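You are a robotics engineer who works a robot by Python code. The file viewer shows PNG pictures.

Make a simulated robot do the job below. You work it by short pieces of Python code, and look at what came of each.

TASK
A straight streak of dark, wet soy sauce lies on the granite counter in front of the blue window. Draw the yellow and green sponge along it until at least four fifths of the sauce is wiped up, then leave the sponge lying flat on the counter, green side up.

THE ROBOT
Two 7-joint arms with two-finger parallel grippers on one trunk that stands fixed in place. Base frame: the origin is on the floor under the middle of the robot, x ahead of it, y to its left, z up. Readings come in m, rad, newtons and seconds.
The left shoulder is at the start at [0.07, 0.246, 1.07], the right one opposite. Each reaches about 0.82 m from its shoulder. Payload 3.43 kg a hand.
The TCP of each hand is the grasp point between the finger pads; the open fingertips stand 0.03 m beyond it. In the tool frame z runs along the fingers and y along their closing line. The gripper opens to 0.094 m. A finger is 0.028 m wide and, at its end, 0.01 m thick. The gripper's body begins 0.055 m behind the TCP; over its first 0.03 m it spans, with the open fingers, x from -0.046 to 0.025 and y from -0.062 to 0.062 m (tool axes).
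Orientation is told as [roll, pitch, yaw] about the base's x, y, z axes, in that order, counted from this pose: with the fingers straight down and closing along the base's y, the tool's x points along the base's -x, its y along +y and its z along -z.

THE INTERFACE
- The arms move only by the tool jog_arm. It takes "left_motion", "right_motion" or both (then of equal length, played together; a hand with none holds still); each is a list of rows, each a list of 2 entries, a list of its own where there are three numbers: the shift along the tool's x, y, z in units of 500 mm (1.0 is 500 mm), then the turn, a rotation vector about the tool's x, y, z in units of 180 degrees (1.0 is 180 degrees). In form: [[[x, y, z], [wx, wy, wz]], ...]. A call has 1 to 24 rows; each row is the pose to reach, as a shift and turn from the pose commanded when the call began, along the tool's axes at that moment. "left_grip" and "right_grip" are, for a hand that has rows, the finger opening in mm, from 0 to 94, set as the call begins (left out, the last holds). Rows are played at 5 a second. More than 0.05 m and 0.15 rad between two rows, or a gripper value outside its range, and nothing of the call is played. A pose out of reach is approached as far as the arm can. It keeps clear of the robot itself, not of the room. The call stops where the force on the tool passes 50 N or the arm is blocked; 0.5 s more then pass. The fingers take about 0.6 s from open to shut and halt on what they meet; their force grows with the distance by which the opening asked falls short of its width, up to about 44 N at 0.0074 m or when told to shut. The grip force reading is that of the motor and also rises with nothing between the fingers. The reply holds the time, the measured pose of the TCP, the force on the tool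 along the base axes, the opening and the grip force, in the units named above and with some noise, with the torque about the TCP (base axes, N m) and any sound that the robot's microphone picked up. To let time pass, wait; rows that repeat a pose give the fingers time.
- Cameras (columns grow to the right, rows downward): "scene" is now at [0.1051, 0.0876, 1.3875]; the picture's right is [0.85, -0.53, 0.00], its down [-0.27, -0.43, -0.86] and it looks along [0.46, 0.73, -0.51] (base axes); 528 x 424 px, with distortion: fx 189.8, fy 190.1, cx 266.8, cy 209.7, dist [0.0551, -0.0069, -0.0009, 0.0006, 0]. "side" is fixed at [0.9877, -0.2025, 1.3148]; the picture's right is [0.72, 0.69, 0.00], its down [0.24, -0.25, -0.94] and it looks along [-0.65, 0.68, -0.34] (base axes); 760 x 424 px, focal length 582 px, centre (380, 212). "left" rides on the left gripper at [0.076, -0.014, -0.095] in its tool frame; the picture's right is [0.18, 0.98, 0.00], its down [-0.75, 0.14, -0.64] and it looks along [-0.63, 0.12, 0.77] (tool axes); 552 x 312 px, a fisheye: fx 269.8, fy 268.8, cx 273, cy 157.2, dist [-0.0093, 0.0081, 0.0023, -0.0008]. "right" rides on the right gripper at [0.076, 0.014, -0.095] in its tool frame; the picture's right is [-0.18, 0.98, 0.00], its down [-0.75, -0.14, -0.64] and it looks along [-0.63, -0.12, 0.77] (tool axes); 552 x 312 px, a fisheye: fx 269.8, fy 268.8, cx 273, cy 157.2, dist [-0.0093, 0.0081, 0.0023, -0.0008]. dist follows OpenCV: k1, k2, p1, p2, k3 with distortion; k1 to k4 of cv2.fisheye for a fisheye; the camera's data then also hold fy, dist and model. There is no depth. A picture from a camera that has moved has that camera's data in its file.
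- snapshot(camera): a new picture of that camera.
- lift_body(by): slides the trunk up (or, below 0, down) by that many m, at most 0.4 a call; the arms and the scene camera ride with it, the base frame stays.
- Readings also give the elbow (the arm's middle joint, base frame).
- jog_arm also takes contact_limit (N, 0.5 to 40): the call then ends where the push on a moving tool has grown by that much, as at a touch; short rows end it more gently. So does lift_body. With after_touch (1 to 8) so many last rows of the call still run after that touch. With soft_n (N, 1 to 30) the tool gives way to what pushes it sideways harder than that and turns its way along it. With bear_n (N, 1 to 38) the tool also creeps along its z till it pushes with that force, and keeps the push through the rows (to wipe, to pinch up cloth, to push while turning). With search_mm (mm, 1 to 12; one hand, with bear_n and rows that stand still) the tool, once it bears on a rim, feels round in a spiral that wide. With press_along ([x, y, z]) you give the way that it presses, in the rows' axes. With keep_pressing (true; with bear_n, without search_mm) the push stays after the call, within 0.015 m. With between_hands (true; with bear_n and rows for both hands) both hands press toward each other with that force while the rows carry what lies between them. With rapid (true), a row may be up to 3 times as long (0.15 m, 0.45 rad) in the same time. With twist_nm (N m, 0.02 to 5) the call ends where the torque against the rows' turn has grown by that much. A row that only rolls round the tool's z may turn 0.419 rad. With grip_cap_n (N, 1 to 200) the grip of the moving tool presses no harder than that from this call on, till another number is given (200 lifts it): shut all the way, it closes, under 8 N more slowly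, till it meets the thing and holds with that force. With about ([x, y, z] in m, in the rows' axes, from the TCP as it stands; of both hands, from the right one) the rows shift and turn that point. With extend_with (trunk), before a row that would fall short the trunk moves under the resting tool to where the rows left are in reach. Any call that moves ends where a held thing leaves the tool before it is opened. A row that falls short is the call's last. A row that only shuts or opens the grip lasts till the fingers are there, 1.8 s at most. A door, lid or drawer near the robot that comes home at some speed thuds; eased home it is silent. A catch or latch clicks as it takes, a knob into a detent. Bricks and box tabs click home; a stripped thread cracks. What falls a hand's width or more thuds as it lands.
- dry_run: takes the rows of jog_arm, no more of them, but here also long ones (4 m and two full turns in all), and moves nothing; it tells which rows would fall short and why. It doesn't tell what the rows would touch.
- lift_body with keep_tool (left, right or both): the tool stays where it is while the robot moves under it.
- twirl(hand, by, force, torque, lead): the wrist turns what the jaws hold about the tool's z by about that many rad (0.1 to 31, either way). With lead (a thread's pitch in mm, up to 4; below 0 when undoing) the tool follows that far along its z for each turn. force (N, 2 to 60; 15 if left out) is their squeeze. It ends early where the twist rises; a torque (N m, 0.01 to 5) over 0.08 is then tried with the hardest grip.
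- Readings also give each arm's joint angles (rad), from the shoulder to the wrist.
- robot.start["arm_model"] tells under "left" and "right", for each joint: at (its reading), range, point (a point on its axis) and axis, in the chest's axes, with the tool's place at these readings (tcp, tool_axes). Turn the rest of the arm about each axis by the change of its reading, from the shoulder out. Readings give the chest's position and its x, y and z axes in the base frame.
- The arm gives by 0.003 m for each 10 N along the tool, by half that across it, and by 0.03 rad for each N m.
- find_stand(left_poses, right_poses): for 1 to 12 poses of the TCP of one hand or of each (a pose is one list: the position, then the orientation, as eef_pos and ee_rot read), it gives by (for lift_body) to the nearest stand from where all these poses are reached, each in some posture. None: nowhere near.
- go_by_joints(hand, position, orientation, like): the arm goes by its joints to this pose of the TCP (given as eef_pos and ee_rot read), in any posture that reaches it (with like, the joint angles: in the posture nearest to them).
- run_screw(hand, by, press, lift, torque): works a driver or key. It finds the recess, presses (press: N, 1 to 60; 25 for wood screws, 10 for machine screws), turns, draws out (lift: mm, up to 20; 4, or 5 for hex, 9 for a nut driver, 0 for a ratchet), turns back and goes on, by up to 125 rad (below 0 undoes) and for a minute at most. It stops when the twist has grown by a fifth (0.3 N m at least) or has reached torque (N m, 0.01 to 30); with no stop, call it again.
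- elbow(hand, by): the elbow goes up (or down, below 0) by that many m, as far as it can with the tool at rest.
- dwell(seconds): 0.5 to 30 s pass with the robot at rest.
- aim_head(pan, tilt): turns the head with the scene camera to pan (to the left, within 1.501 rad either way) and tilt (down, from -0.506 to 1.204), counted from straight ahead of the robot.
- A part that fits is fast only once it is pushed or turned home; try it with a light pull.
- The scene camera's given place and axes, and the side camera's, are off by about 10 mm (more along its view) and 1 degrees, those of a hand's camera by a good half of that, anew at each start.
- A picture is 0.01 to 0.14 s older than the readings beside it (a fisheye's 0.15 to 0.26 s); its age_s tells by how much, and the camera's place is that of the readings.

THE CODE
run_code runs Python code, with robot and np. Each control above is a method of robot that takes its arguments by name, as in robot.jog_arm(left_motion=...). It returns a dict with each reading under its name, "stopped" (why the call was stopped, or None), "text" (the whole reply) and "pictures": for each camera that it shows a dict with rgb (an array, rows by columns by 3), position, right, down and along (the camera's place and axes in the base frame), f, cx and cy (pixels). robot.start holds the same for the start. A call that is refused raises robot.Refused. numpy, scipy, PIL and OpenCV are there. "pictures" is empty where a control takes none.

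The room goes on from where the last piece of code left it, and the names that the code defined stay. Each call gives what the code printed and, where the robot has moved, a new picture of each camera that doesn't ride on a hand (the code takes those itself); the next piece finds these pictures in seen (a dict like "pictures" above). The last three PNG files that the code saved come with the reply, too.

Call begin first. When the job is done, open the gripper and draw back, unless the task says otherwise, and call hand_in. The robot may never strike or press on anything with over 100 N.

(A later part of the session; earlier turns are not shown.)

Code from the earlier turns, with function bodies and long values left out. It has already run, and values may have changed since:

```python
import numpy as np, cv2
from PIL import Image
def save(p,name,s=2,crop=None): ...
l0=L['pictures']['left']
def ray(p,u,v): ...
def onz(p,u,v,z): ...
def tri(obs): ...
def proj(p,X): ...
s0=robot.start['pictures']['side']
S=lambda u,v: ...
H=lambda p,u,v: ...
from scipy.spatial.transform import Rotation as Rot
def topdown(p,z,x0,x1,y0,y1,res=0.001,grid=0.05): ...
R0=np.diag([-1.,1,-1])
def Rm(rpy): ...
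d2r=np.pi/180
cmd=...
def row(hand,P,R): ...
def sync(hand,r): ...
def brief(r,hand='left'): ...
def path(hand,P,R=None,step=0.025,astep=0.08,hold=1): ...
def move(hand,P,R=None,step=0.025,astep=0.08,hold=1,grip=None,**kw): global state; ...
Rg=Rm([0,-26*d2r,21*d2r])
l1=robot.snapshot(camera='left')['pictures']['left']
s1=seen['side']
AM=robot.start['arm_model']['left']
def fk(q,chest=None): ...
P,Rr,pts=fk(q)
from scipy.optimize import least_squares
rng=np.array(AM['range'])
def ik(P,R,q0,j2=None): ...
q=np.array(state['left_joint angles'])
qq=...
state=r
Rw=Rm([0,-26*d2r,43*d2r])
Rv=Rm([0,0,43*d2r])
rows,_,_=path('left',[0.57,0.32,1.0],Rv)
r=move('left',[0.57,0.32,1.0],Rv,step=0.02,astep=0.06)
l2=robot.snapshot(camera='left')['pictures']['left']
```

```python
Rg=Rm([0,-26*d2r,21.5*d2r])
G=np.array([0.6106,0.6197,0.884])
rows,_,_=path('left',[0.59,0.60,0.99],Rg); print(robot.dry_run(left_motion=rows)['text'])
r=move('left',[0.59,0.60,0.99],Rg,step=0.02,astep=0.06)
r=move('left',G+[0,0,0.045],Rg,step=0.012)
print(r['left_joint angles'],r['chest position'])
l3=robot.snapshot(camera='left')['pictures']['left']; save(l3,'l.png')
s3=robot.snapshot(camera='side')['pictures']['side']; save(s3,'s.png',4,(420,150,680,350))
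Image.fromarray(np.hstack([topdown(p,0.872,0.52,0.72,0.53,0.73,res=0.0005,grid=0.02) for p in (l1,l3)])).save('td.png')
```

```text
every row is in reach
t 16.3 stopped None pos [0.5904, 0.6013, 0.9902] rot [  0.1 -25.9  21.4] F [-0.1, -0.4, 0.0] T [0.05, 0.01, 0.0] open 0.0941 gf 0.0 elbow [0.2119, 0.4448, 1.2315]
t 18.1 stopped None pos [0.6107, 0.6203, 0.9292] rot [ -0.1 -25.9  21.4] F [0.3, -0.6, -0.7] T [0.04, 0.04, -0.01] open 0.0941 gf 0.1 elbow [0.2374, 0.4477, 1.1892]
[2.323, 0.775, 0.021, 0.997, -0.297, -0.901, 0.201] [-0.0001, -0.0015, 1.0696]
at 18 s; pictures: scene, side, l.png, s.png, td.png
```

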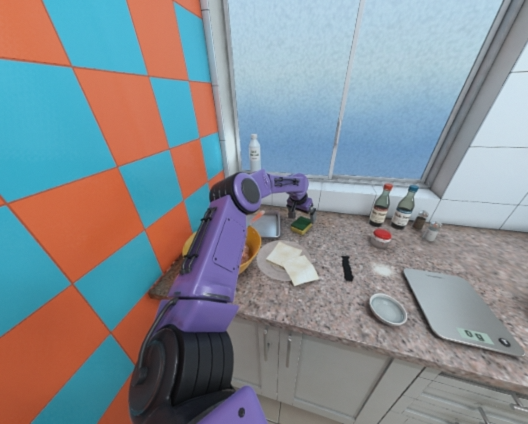

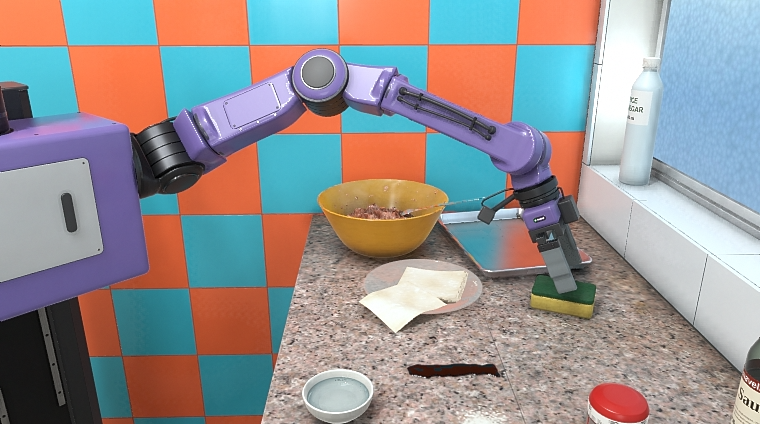

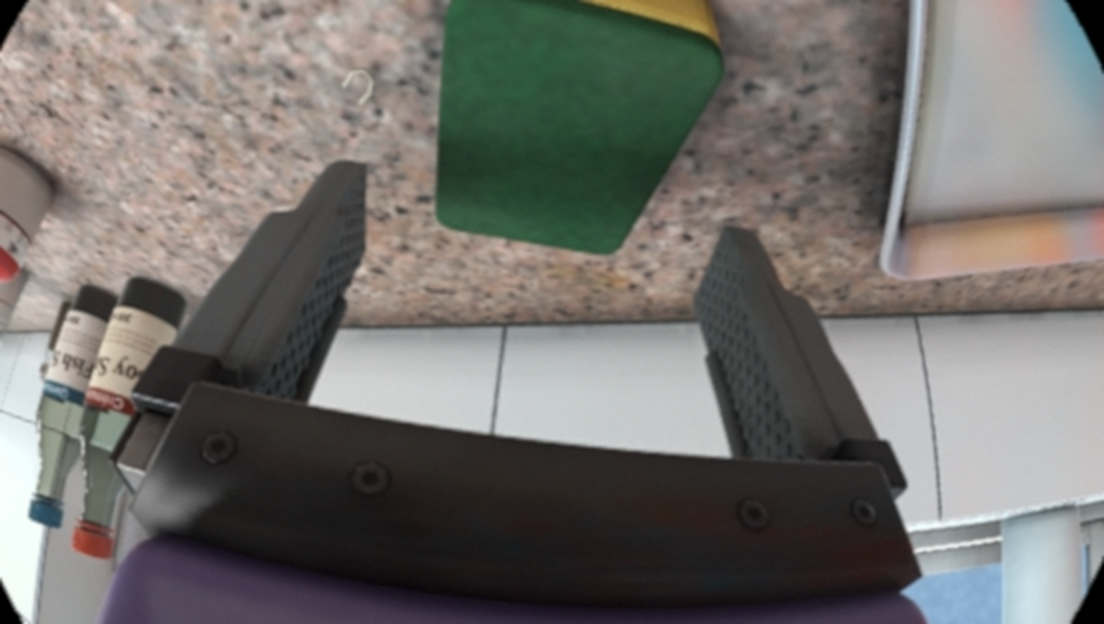

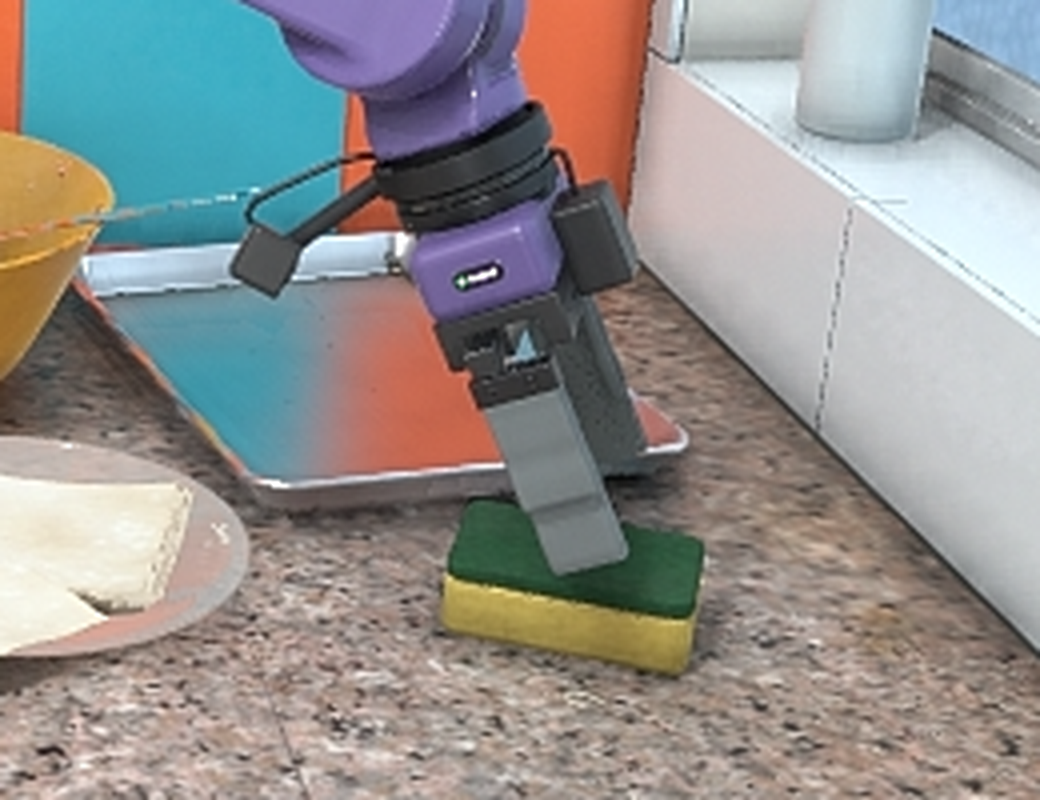

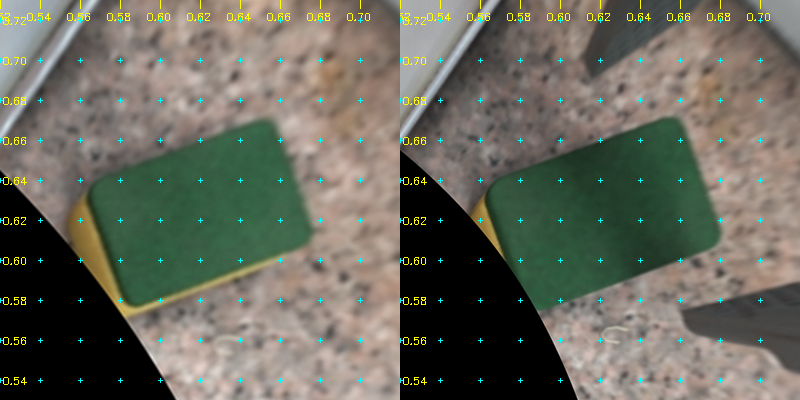

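```python
G=np.array([0.6106,0.6190,0.885])
r=move('left',G,Rg,step=0.005,contact_limit=4,hold=2)
l4=robot.snapshot(camera='left')['pictures']['left']; save(l4,'l.png')
s4=robot.snapshot(camera='side')['pictures']['side']; save(s4,'s.png',5,(460,190,660,350))
```

```text
t 20.4 stopped None pos [0.6108, 0.6197, 0.8836] rot [  0.1 -25.9  21.4] F [0.1, 0.4, -0.1] T [-0.04, -0.04, -0.01] open 0.0941 gf 0.0 elbow [0.2486, 0.451, 1.1715]
at 20 s; pictures: scene, side, l.png, s.png
```

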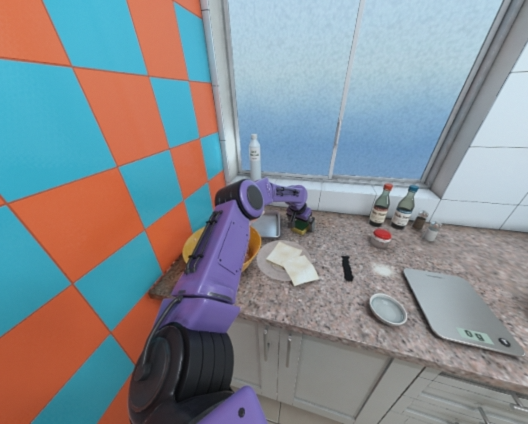

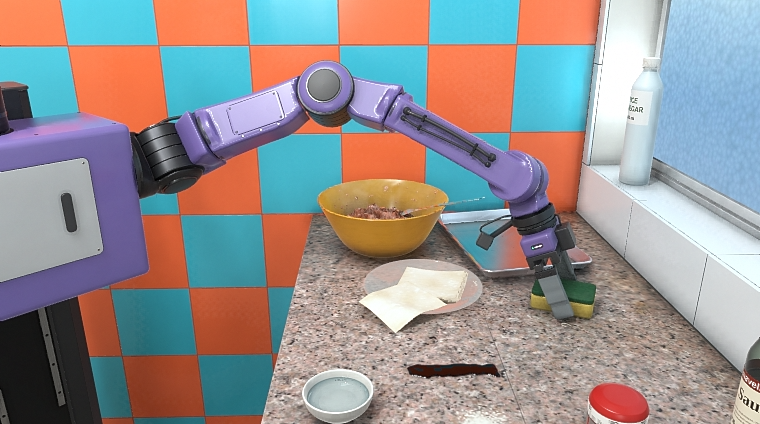

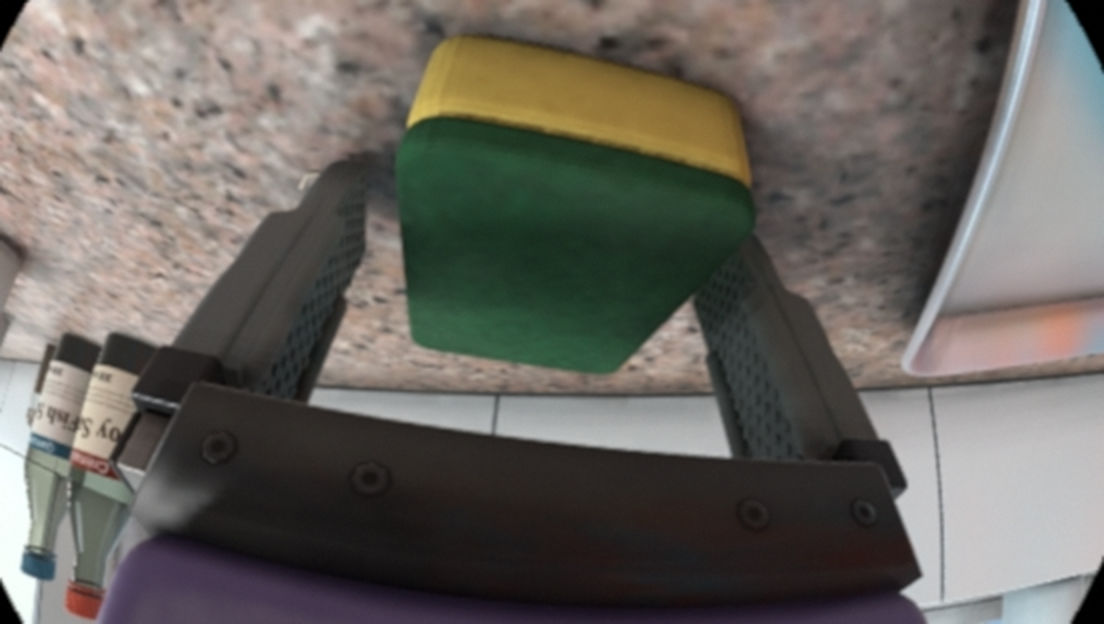

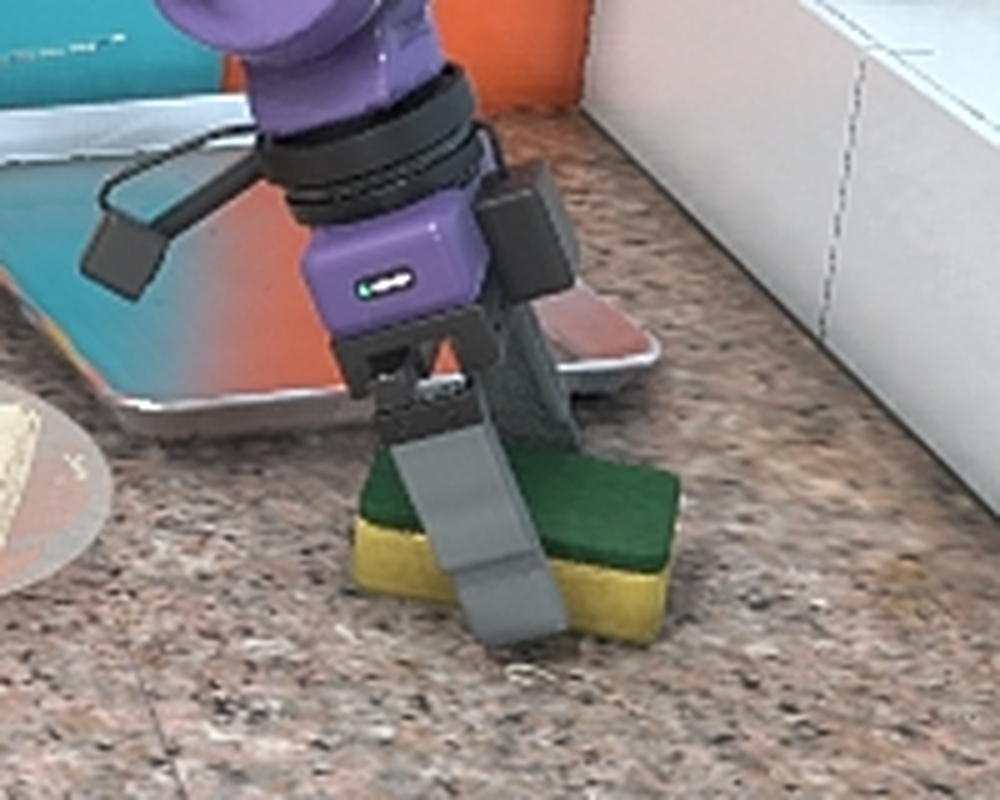

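```python
def ncc(a,b):
    a=cv2.cvtColor(a,cv2.COLOR_RGB2GRAY).astype(np.float32);b=cv2.cvtColor(b,cv2.COLOR_RGB2GRAY).astype(np.float32)
    a=cv2.GaussianBlur(a,(0,0),1.5)-cv2.GaussianBlur(a,(0,0),8);b=cv2.GaussianBlur(b,(0,0),1.5)-cv2.GaussianBlur(b,(0,0),8)
    m=8
    res=cv2.matchTemplate(a,b[m:-m,m:-m],cv2.TM_CCOEFF_NORMED)
    _,v,_,loc=cv2.minMaxLoc(res); return round(v,2),(loc[0]-m,loc[1]-m)
for z in np.arange(0.836,0.853,0.002):
    print(round(z,3),[ncc(topdown(a,z,*box,res=0.0005,grid=0),topdown(b,z,*box,res=0.0005,grid=0)) for a,b,box in ((l1,l3,(0.61,0.67,0.52,0.57)),(l3,l4,(0.60,0.65,0.52,0.55)),(l3,l4,(0.535,0.57,0.64,0.675)))])
print(tri([H(l3,610,257),H(l4,617,376),H(l1,653,167)]),tri([H(l3,436,222),H(l4,411,343),H(l1,544,144)]))
```

```text
0.836 [(0.45, (-8, -4)), (0.16, (-5, -1)), (0.3, (3, 1))]
0.838 [(0.46, (-8, -4)), (0.19, (-4, -1)), (0.29, (3, 0))]
0.84 [(0.47, (-7, -3)), (0.22, (-2, 0)), (0.29, (4, -1))]
0.842 [(0.48, (-6, -2)), (0.24, (0, 0)), (0.3, (5, -1))]
0.844 [(0.49, (-5, -1)), (0.26, (1, 0)), (0.31, (6, -1))]
0.846 [(0.51, (-3, 0)), (0.27, (3, 1)), (0.34, (7, -2))]
0.848 [(0.54, (-2, 1)), (0.29, (5, 1)), (0.33, (6, -4))]
0.85 [(0.58, (-1, 2)), (0.3, (7, 1)), (0.3, (7, -8))]
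0.852 [(0.62, (0, 3)), (0.3, (-8, -1)), (0.37, (7, -8))]
(array([0.6487, 0.668 , 0.8794]), [0.0025, 0.0019, 0.0006]) (array([0.6712, 0.6065, 0.8781]), [0.0008, 0.0002, 0.001])
at 20 s; pictures: none, as the robot has not moved
```

```python
G=np.array([0.6106,0.6192,0.8905])
r=move('left',G,Rg,step=0.005,hold=1)
r=move('left',G,Rg,hold=7,grip=0,grip_cap_n=20)
print(r['text'])
l5=robot.snapshot(camera='left')['pictures']['left']; save(l5,'l.png')
s5=robot.snapshot(camera='side')['pictures']['side']; save(s5,'s.png',6,(480,220,640,340))
```

```text
t 21.2 stopped None pos [0.6113, 0.6181, 0.8918] rot [ -0.1 -25.9  21.4] F [-0.5, 0.5, -0.2] T [-0.03, 0.01, -0.02] open 0.0941 gf 0.0 elbow [0.2496, 0.45, 1.1754]
t 27.2 stopped None pos [0.611, 0.6175, 0.8932] rot [  0.2 -26.5  21.5] F [0.0, 0.1, 4.6] T [0.04, -0.02, -0.02] open 0.0257 gf 16.8 elbow [0.2478, 0.4536, 1.1767]
t: 27.2
left_eef_pos: [0.611, 0.6175, 0.8932]
left_ee_rot: [0.003, -0.462, 0.376]
left_wrist_force: [0.0, 0.1, 4.6]
left_mean force: [-0.02, 0.02, 2.04]
left_ft_torque: [0.04, -0.02, -0.02]
left_opening: 0.0257
left_grasp_force: 16.8
left_joint angles: [2.255, 0.78, 0.023, 1.014, -0.309, -0.799, 0.171]
left_elbow: [0.2478, 0.4536, 1.1767]
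right_eef_pos: [0.3998, -0.1778, 1.1687]
right_ee_rot: [0.001, 0.003, -0.002]
right_wrist_force: [-0.4, 0.0, -0.3]
right_mean force: [0.08, 0.04, 0.14]
right_ft_torque: [-0.03, 0.0, -0.01]
right_opening: 0.0941
right_grasp_force: 0.1
right_joint angles: [2.67, 0.738, 1.103, 1.761, 1.597, 2.217, -3.012]
right_elbow: [0.1898, -0.4214, 1.2725]
left joints allow a turn about the tool's z of: [3.491, -3.316]
trunk travel left (down, up): [-0.65, 0.19]
chest position: [0.0003, -0.0001, 1.0699]
chest axes: [[1.0, 0.0, 0.0005], [0.0, 1.0, 0.0005], [-0.0005, -0.0005, 1.0]]
head pan, tilt: [1.009, 0.534]
at 27 s; pictures: scene, side, l.png, s.png
```

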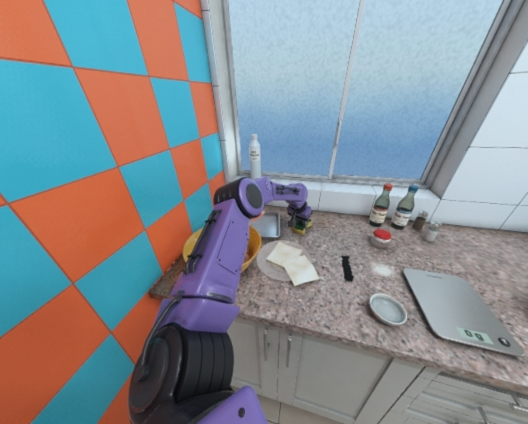

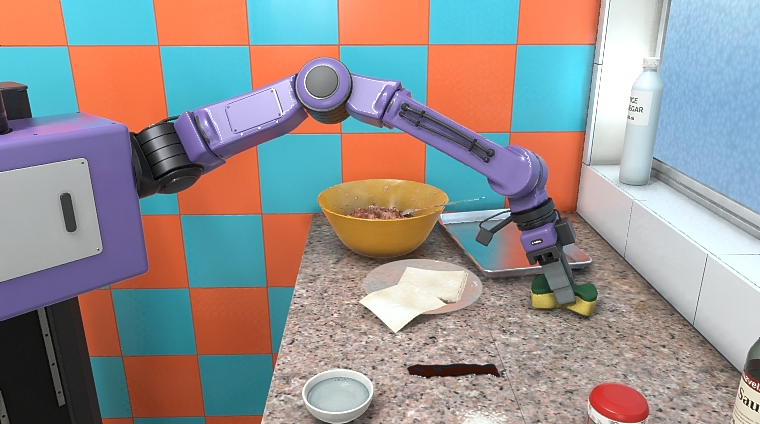

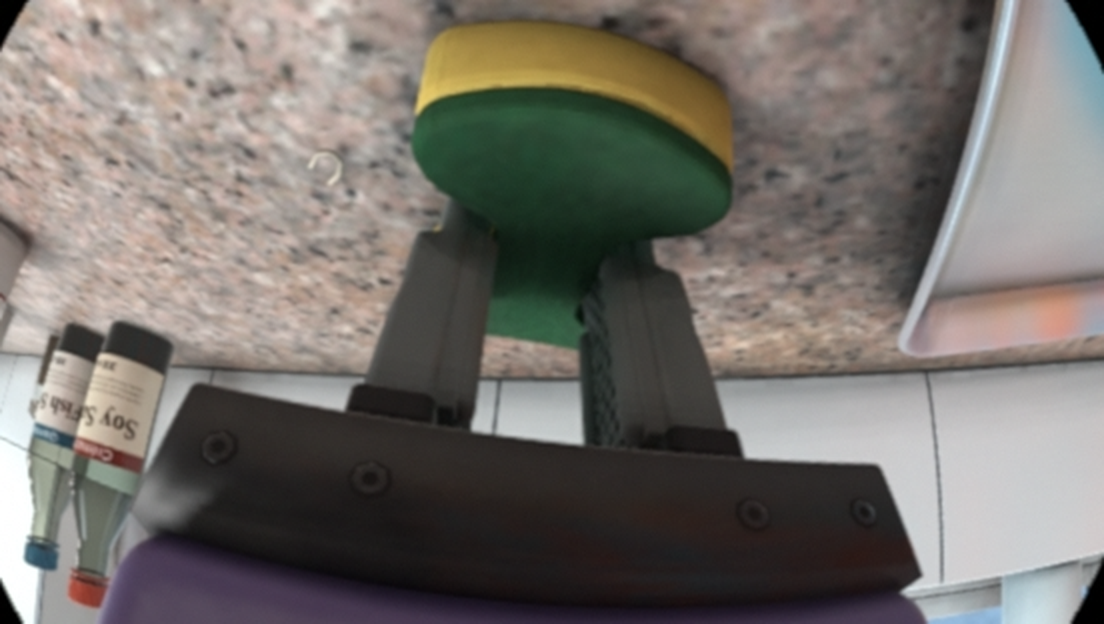

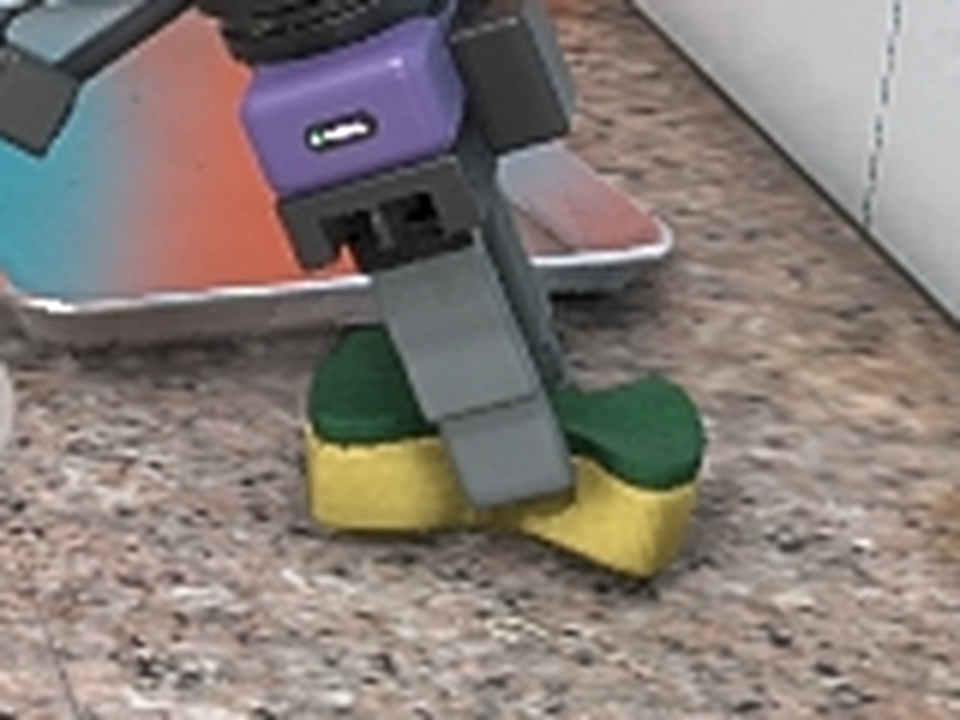

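```python
r=move('left',G,Rg,hold=4,grip=38)
s5=robot.snapshot(camera='side')['pictures']['side']; save(s5,'s0.png',6,(480,220,640,340))
r=move('left',G+[-0.005,-0.005,0.06],Rg,step=0.01,hold=3)
l6=robot.snapshot(camera='left')['pictures']['left']; save(l6,'l.png')
s6=robot.snapshot(camera='side')['pictures']['side']; save(s6,'s.png',6,(480,200,640,320))
```

```text
t 29.4 stopped None pos [0.6109, 0.6176, 0.8937] rot [  0.3 -26.4  21.4] F [0.4, -0.4, 1.2] T [0.0, -0.02, -0.01] open 0.0392 gf 8.5 elbow [0.2474, 0.4477, 1.1805]
t 31.5 stopped None pos [0.607, 0.615, 0.9486] rot [ -0.1 -25.9  21.5] F [0.9, 0.6, 0.0] T [0.0, 0.01, 0.06] open 0.0391 gf 8.5 elbow [0.2323, 0.445, 1.2018]
at 32 s; pictures: scene, side, s0.png, l.png, s.png
```

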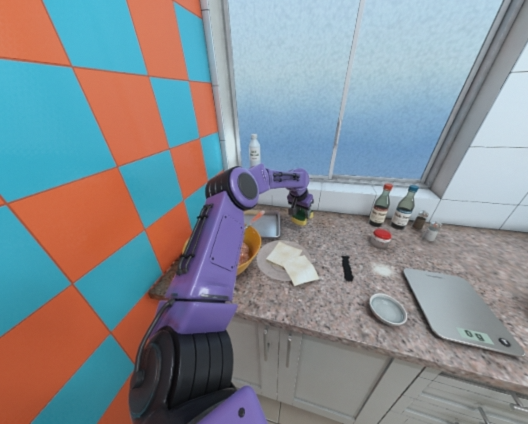

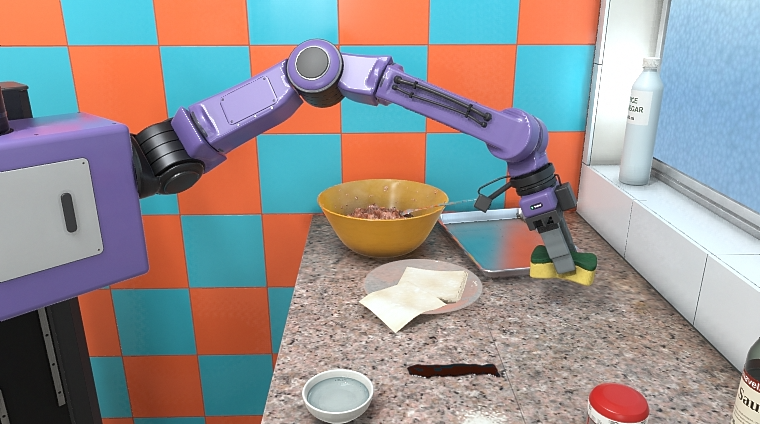

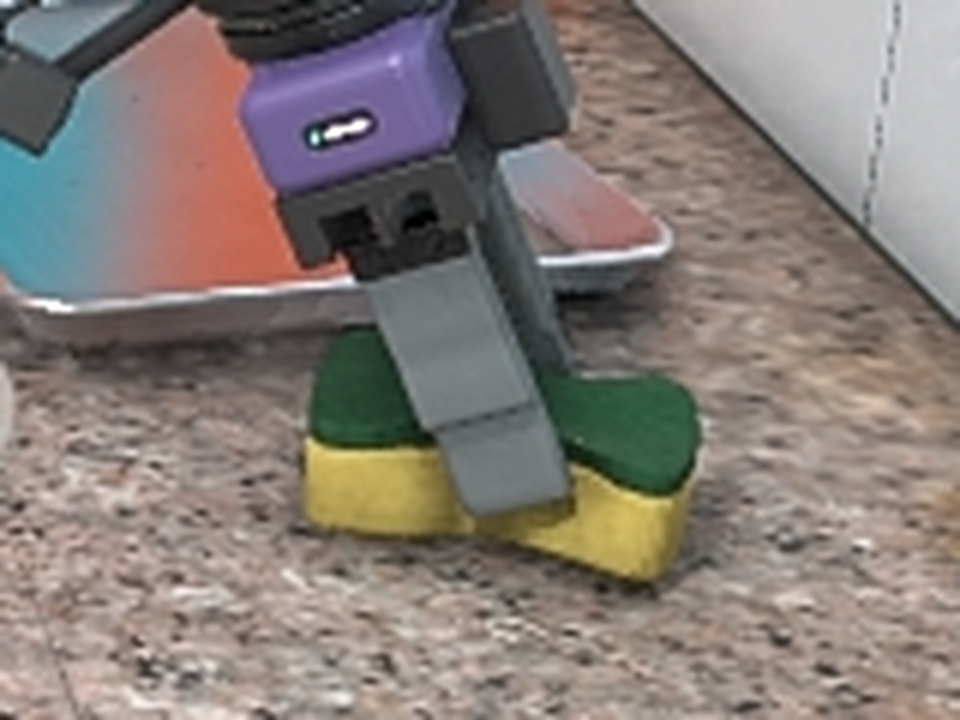

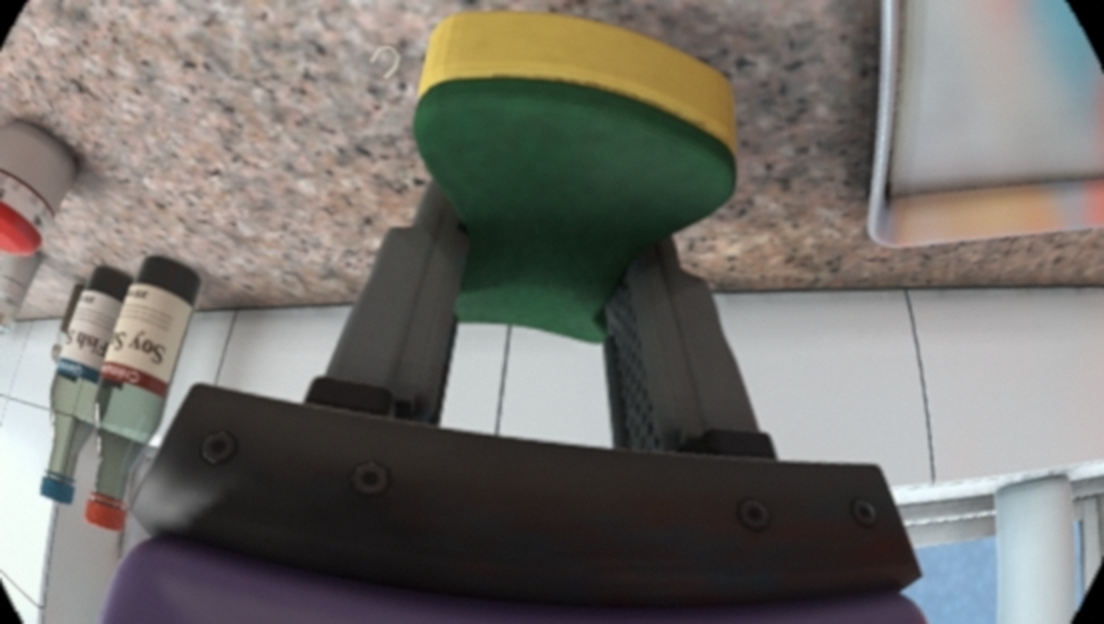

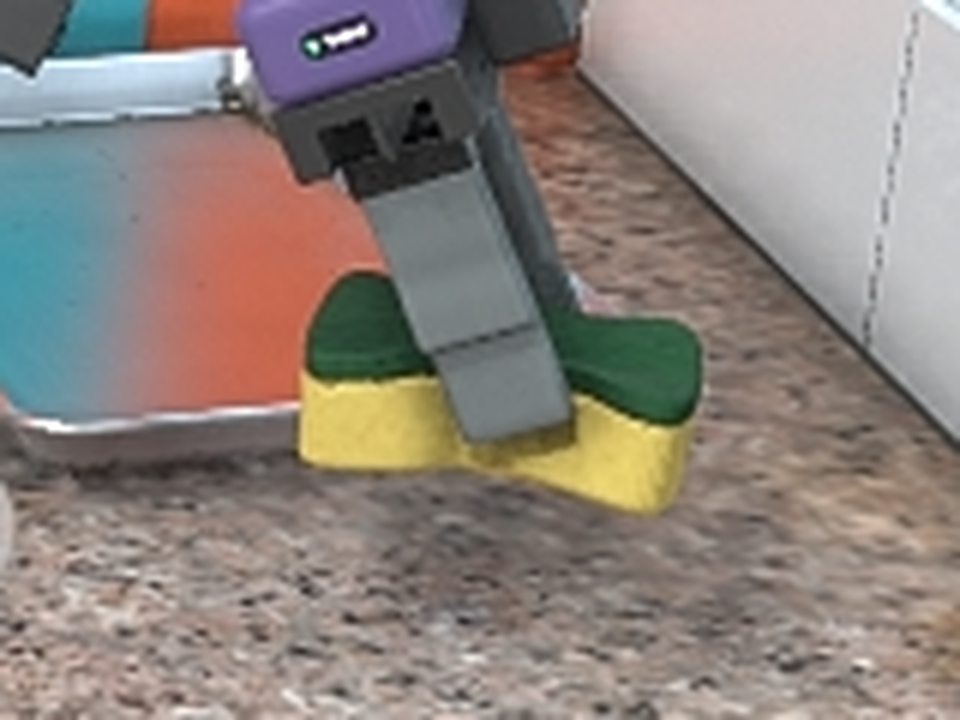

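```python
A=np.array([0.555,0.310]); yaw=44.3*d2r; u=np.array([np.cos(yaw),np.sin(yaw)]); n=np.array([-u[1],u[0]])
Rw=Rm([0,-26*d2r,yaw])
def W(s,z,off=0): 
    p=A+u*(s-0.009)+n*off; return np.array([p[0],p[1],z])
print(robot.dry_run(left_motion=[row('left',W(0.17,0.94),Rw),row('left',W(0.17,0.887),Rw),row('left',W(0.01,0.887),Rw),row('left',W(0.17,0.887),Rw)])['text'])
r=move('left',W(0.17,0.94),Rw,step=0.015,astep=0.05)
r=move('left',W(0.17,0.905),Rw,step=0.008,contact_limit=3)
r=move('left',W(0.17,0.886),Rw,step=0.0015,contact_limit=3.5)
r=robot.dwell(seconds=0.8);print([l for l in r['text'].split('\n') if l.startswith('left')])
l7=robot.snapshot(camera='left')['pictures']['left']; save(l7,'l.png')
s7=robot.snapshot(camera='side')['pictures']['side']; save(s7,'s.png',4,(300,240,640,424))
```

```text
every row is in reach
t 35.0 stopped None pos [0.6707, 0.4227, 0.9414] rot [  0.2 -26.   44.1] F [-0.1, 0.0, 0.2] T [0.01, -0.01, 0.04] open 0.0391 gf 8.0 elbow [0.3041, 0.3018, 1.2304]
t 36.8 stopped None pos [0.6701, 0.4222, 0.9048] rot [  0.3 -25.9  43.9] F [-0.6, 0.6, -0.1] T [0.0, -0.04, 0.05] open 0.0391 gf 7.6 elbow [0.3131, 0.2992, 1.2158]
t: 39.6
left_eef_pos: [0.6712, 0.4226, 0.8927]
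left_ee_rot: [0.003, -0.457, 0.767]
left_wrist_force: [0.2, -0.4, 2.5]
left_ft_torque: [0.01, 0.01, 0.0]
left_opening: 0.0395
left_grasp_force: 8.4
left_joint angles: [2.199, 0.171, -0.131, 1.169, -0.178, -0.773, 1.014]
left_elbow: [0.3174, 0.2994, 1.213]
right_eef_pos: [0.3997, -0.178, 1.1687]
right_ee_rot: [0.001, 0.005, -0.002]
right_wrist_force: [-0.5, 0.8, 0.2]
right_ft_torque: [0.0, 0.0, -0.02]
right_opening: 0.0941
right_grasp_force: 0.0
right_joint angles: [2.653, 0.744, 1.126, 1.759, 1.576, 2.234, -3.014]
right_elbow: [0.1918, -0.4218, 1.2651]
left joints allow a turn about the tool's z of: [4.538, -2.443]
trunk travel left (down, up): [-0.649, 0.191]
chest position: [0.0011, 0.0008, 1.0697]
chest axes: [[1.0, 0.0, 0.0002], [0.0, 1.0, 0.0002], [-0.0002, -0.0002, 1.0]]
head pan, tilt: [1.009, 0.534]
stopped in row 12 (left hand): the force on the tool changed by as much as was asked; the commanded pose now lies on the row's line, as far along as the tool got
t 39.6 stopped stopped in row 12 (left hand): the force on the tool changed by as much as was asked; the commanded pose now lies on the row's line, as far along as the tool got pos [0.6712, 0.4226, 0.8927] rot [  0.2 -26.2  43.9] F [0.2, -0.4, 2.5] T [0.01, 0.01, 0.0] open 0.0395 gf 8.4 elbow [0.3174, 0.2994, 1.213]
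['left_eef_pos: [0.6714, 0.423, 0.8927]', 'left_ee_rot: [0.003, -0.454, 0.766]', 'left_wrist_force: [-0.8, -0.1, 1.6]', 'left_mean force: [-0.13, -0.2, 2.02]', 'left_ft_torque: [0.04, 0.02, 0.05]', 'left_opening: 0.0395', 'left_grasp_force: 9.0', 'left_joint angles: [2.197, 0.171, -0.129, 1.166, -0.178, -0.775, 1.012]', 'left_elbow: [0.3172, 0.3009, 1.2129]']
at 40 s; pictures: scene, side, l.png, s.png
```

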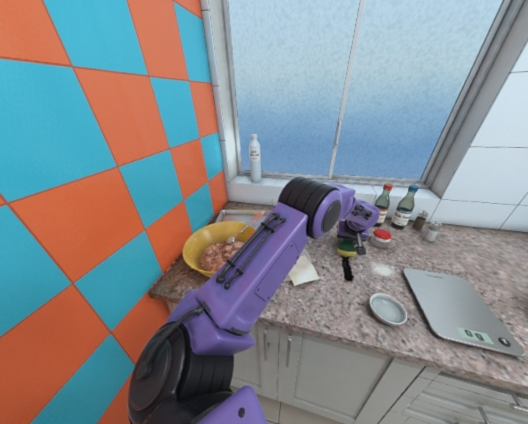

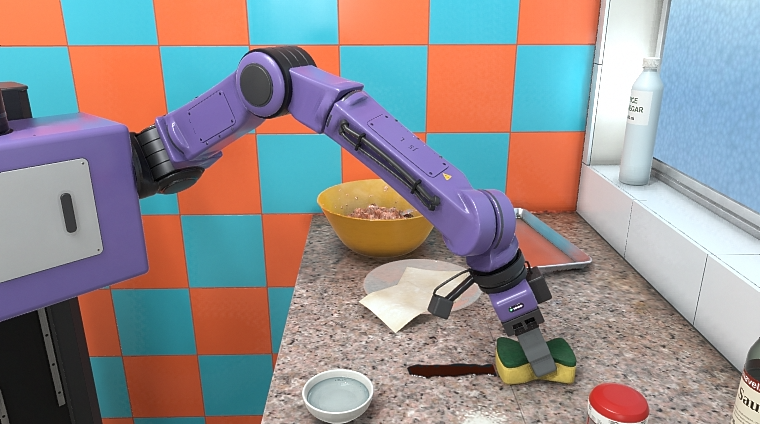

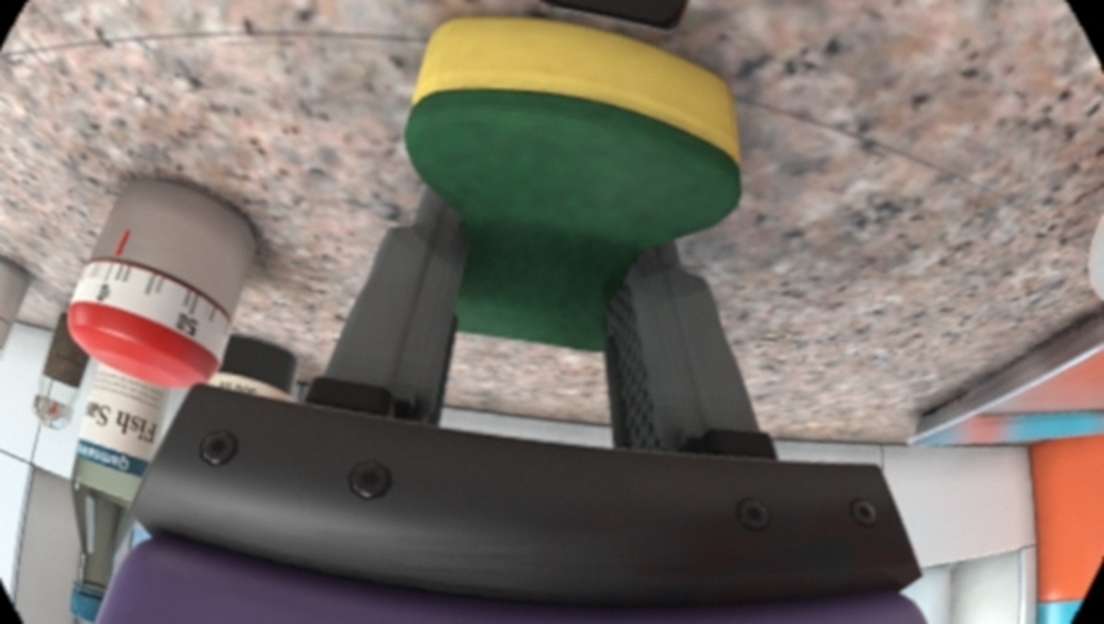

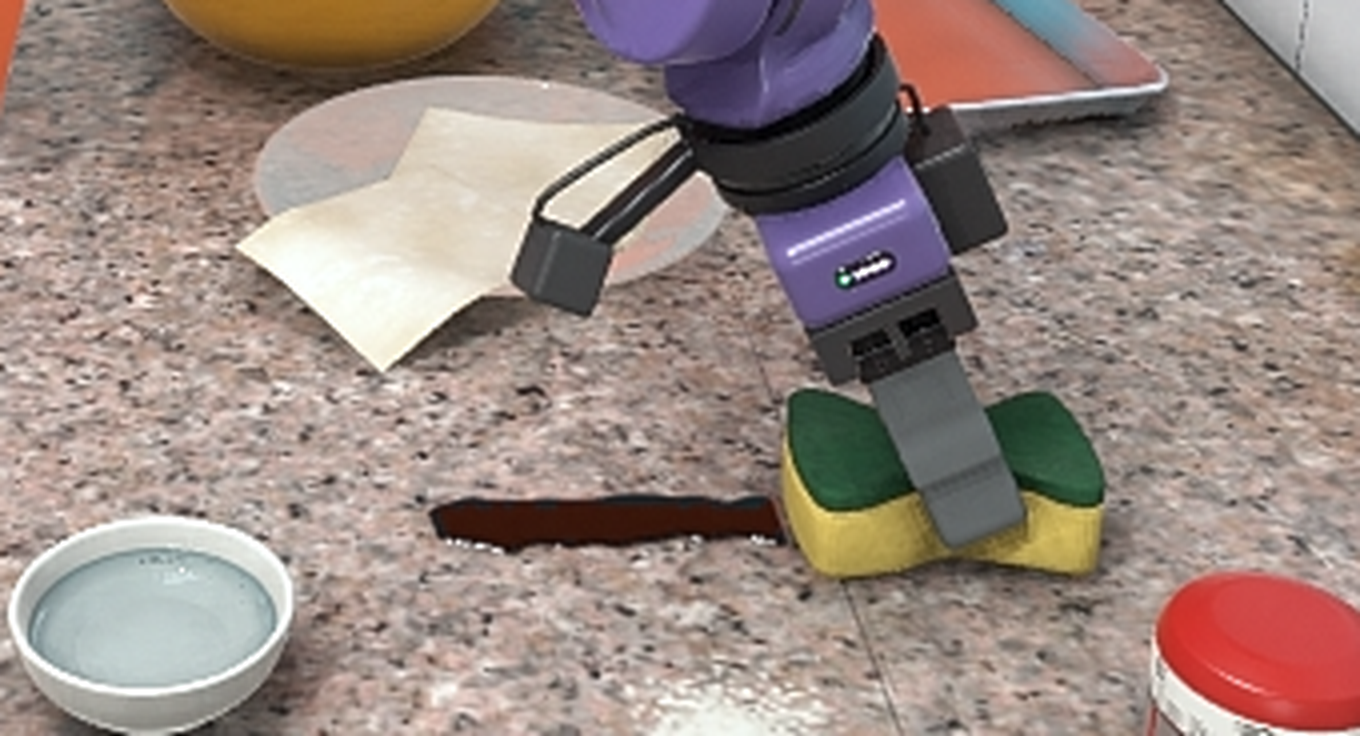

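```python
def wipe(s,f=4,step=0.004,off=0):
    p0,Q0=cmd['left']
    r=move('left',W(s,p0[2],off),Rw,step=step,hold=1,bear_n=f,press_along=list(Q0.T@np.array([0,0,-1.])))
    return r
r=wipe(0.09)
l8=robot.snapshot(camera='left')['pictures']['left']; save(l8,'l.png')
s8=robot.snapshot(camera='side')['pictures']['side']; save(s8,'s.png',4,(300,240,640,424))
```

```text
t: 45.0
left_eef_pos: [0.6126, 0.3677, 0.8905]
left_ee_rot: [0.001, -0.454, 0.776]
left_wrist_force: [1.1, 1.2, 3.2]
left_ft_torque: [0.01, -0.03, 0.01]
left_opening: 0.0395
left_grasp_force: 8.5
left_joint angles: [2.389, 0.009, -0.166, 1.552, -0.201, -0.592, 1.1]
left_elbow: [0.291, 0.2533, 1.2605]
right_eef_pos: [0.3997, -0.178, 1.1688]
right_ee_rot: [0.001, 0.005, -0.002]
right_wrist_force: [0.0, -0.2, -0.9]
right_ft_torque: [0.01, -0.03, -0.01]
right_opening: 0.0941
right_grasp_force: 0.0
right_joint angles: [2.653, 0.744, 1.126, 1.759, 1.576, 2.234, -3.014]
right_elbow: [0.1886, -0.4216, 1.2715]
left joints allow a turn about the tool's z of: [4.887, -2.443]
trunk travel left (down, up): [-0.649, 0.191]
chest position: [0.001, 0.0008, 1.0697]
chest axes: [[1.0, 0.0, 0.0002], [0.0, 1.0, 0.0002], [-0.0002, -0.0002, 1.0]]
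head pan, tilt: [1.009, 0.534]
t 45.0 stopped None pos [0.6126, 0.3677, 0.8905] rot [  0.1 -26.   44.5] F [1.1, 1.2, 3.2] T [0.01, -0.03, 0.01] open 0.0395 gf 8.5 elbow [0.291, 0.2533, 1.2605]
at 45 s; pictures: scene, side, l.png, s.png
```

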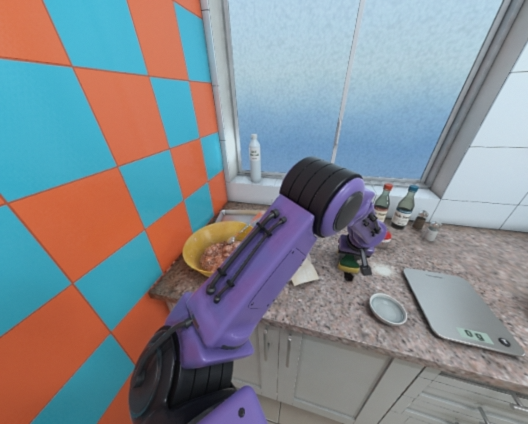

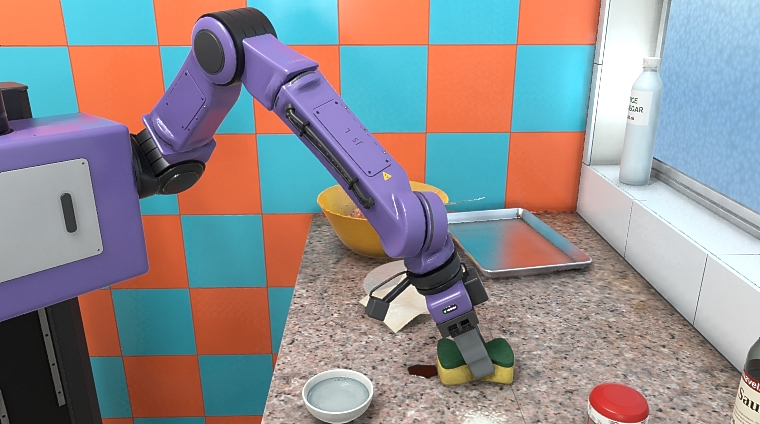

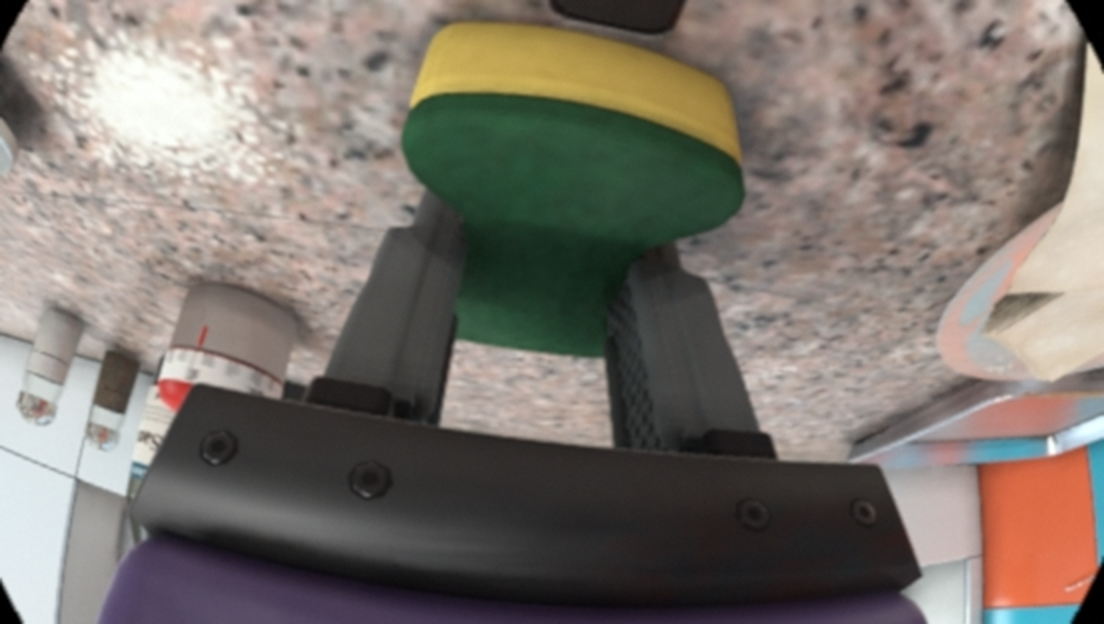

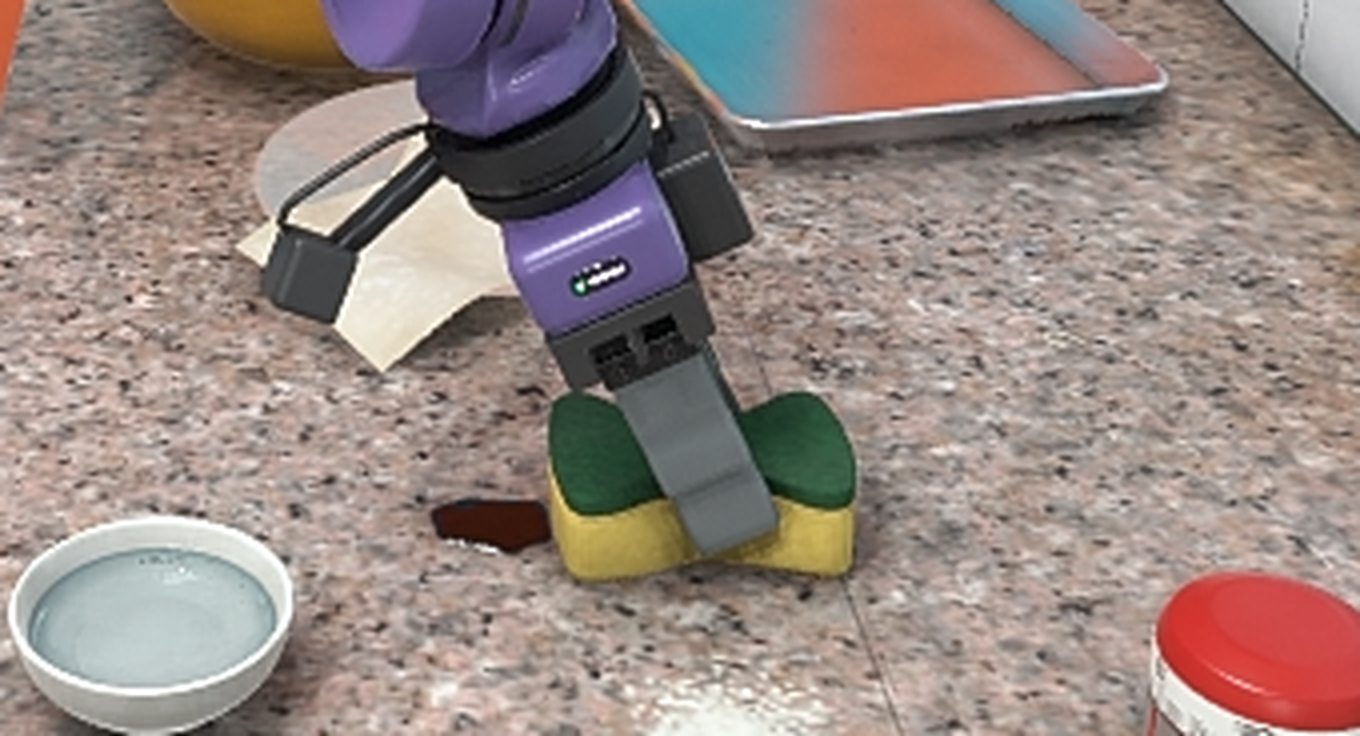

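```python
print(robot.dry_run(left_motion=[row('left',W(0.015,0.890),Rw)])['text'])
r=wipe(0.015,off=0.001)
l9=robot.snapshot(camera='left')['pictures']['left']; save(l9,'l.png')
s9=robot.snapshot(camera='side')['pictures']['side']; save(s9,'s.png',4,(300,240,640,424))
```

```text
every row is in reach
t: 49.4
left_eef_pos: [0.5586, 0.3155, 0.8906]
left_ee_rot: [0.001, -0.452, 0.775]
left_wrist_force: [1.3, 0.6, 4.1]
left_ft_torque: [0.07, -0.08, 0.01]
left_opening: 0.0395
left_grasp_force: 9.0
left_joint angles: [2.536, -0.15, -0.127, 1.826, -0.182, -0.48, 1.171]
left_elbow: [0.2583, 0.2065, 1.2874]
right_eef_pos: [0.3998, -0.1778, 1.1688]
right_ee_rot: [0.001, 0.005, -0.002]
right_wrist_force: [0.9, 0.3, -0.6]
right_ft_torque: [0.02, -0.01, 0.01]
right_opening: 0.0941
right_grasp_force: 0.0
right_joint angles: [2.653, 0.744, 1.126, 1.759, 1.576, 2.234, -3.014]
right_elbow: [0.1886, -0.4216, 1.2715]
left joints allow a turn about the tool's z of: [5.061, -0.873]
trunk travel left (down, up): [-0.649, 0.191]
chest position: [0.0012, 0.001, 1.0698]
chest axes: [[1.0, 0.0, 0.0001], [0.0, 1.0, 0.0], [-0.0001, 0.0, 1.0]]
head pan, tilt: [1.009, 0.534]
t 49.4 stopped None pos [0.5586, 0.3155, 0.8906] rot [  0.1 -25.9  44.4] F [1.3, 0.6, 4.1] T [0.07, -0.08, 0.01] open 0.0395 gf 9.0 elbow [0.2583, 0.2065, 1.2874]
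at 49 s; pictures: scene, side, l.png, s.png
```

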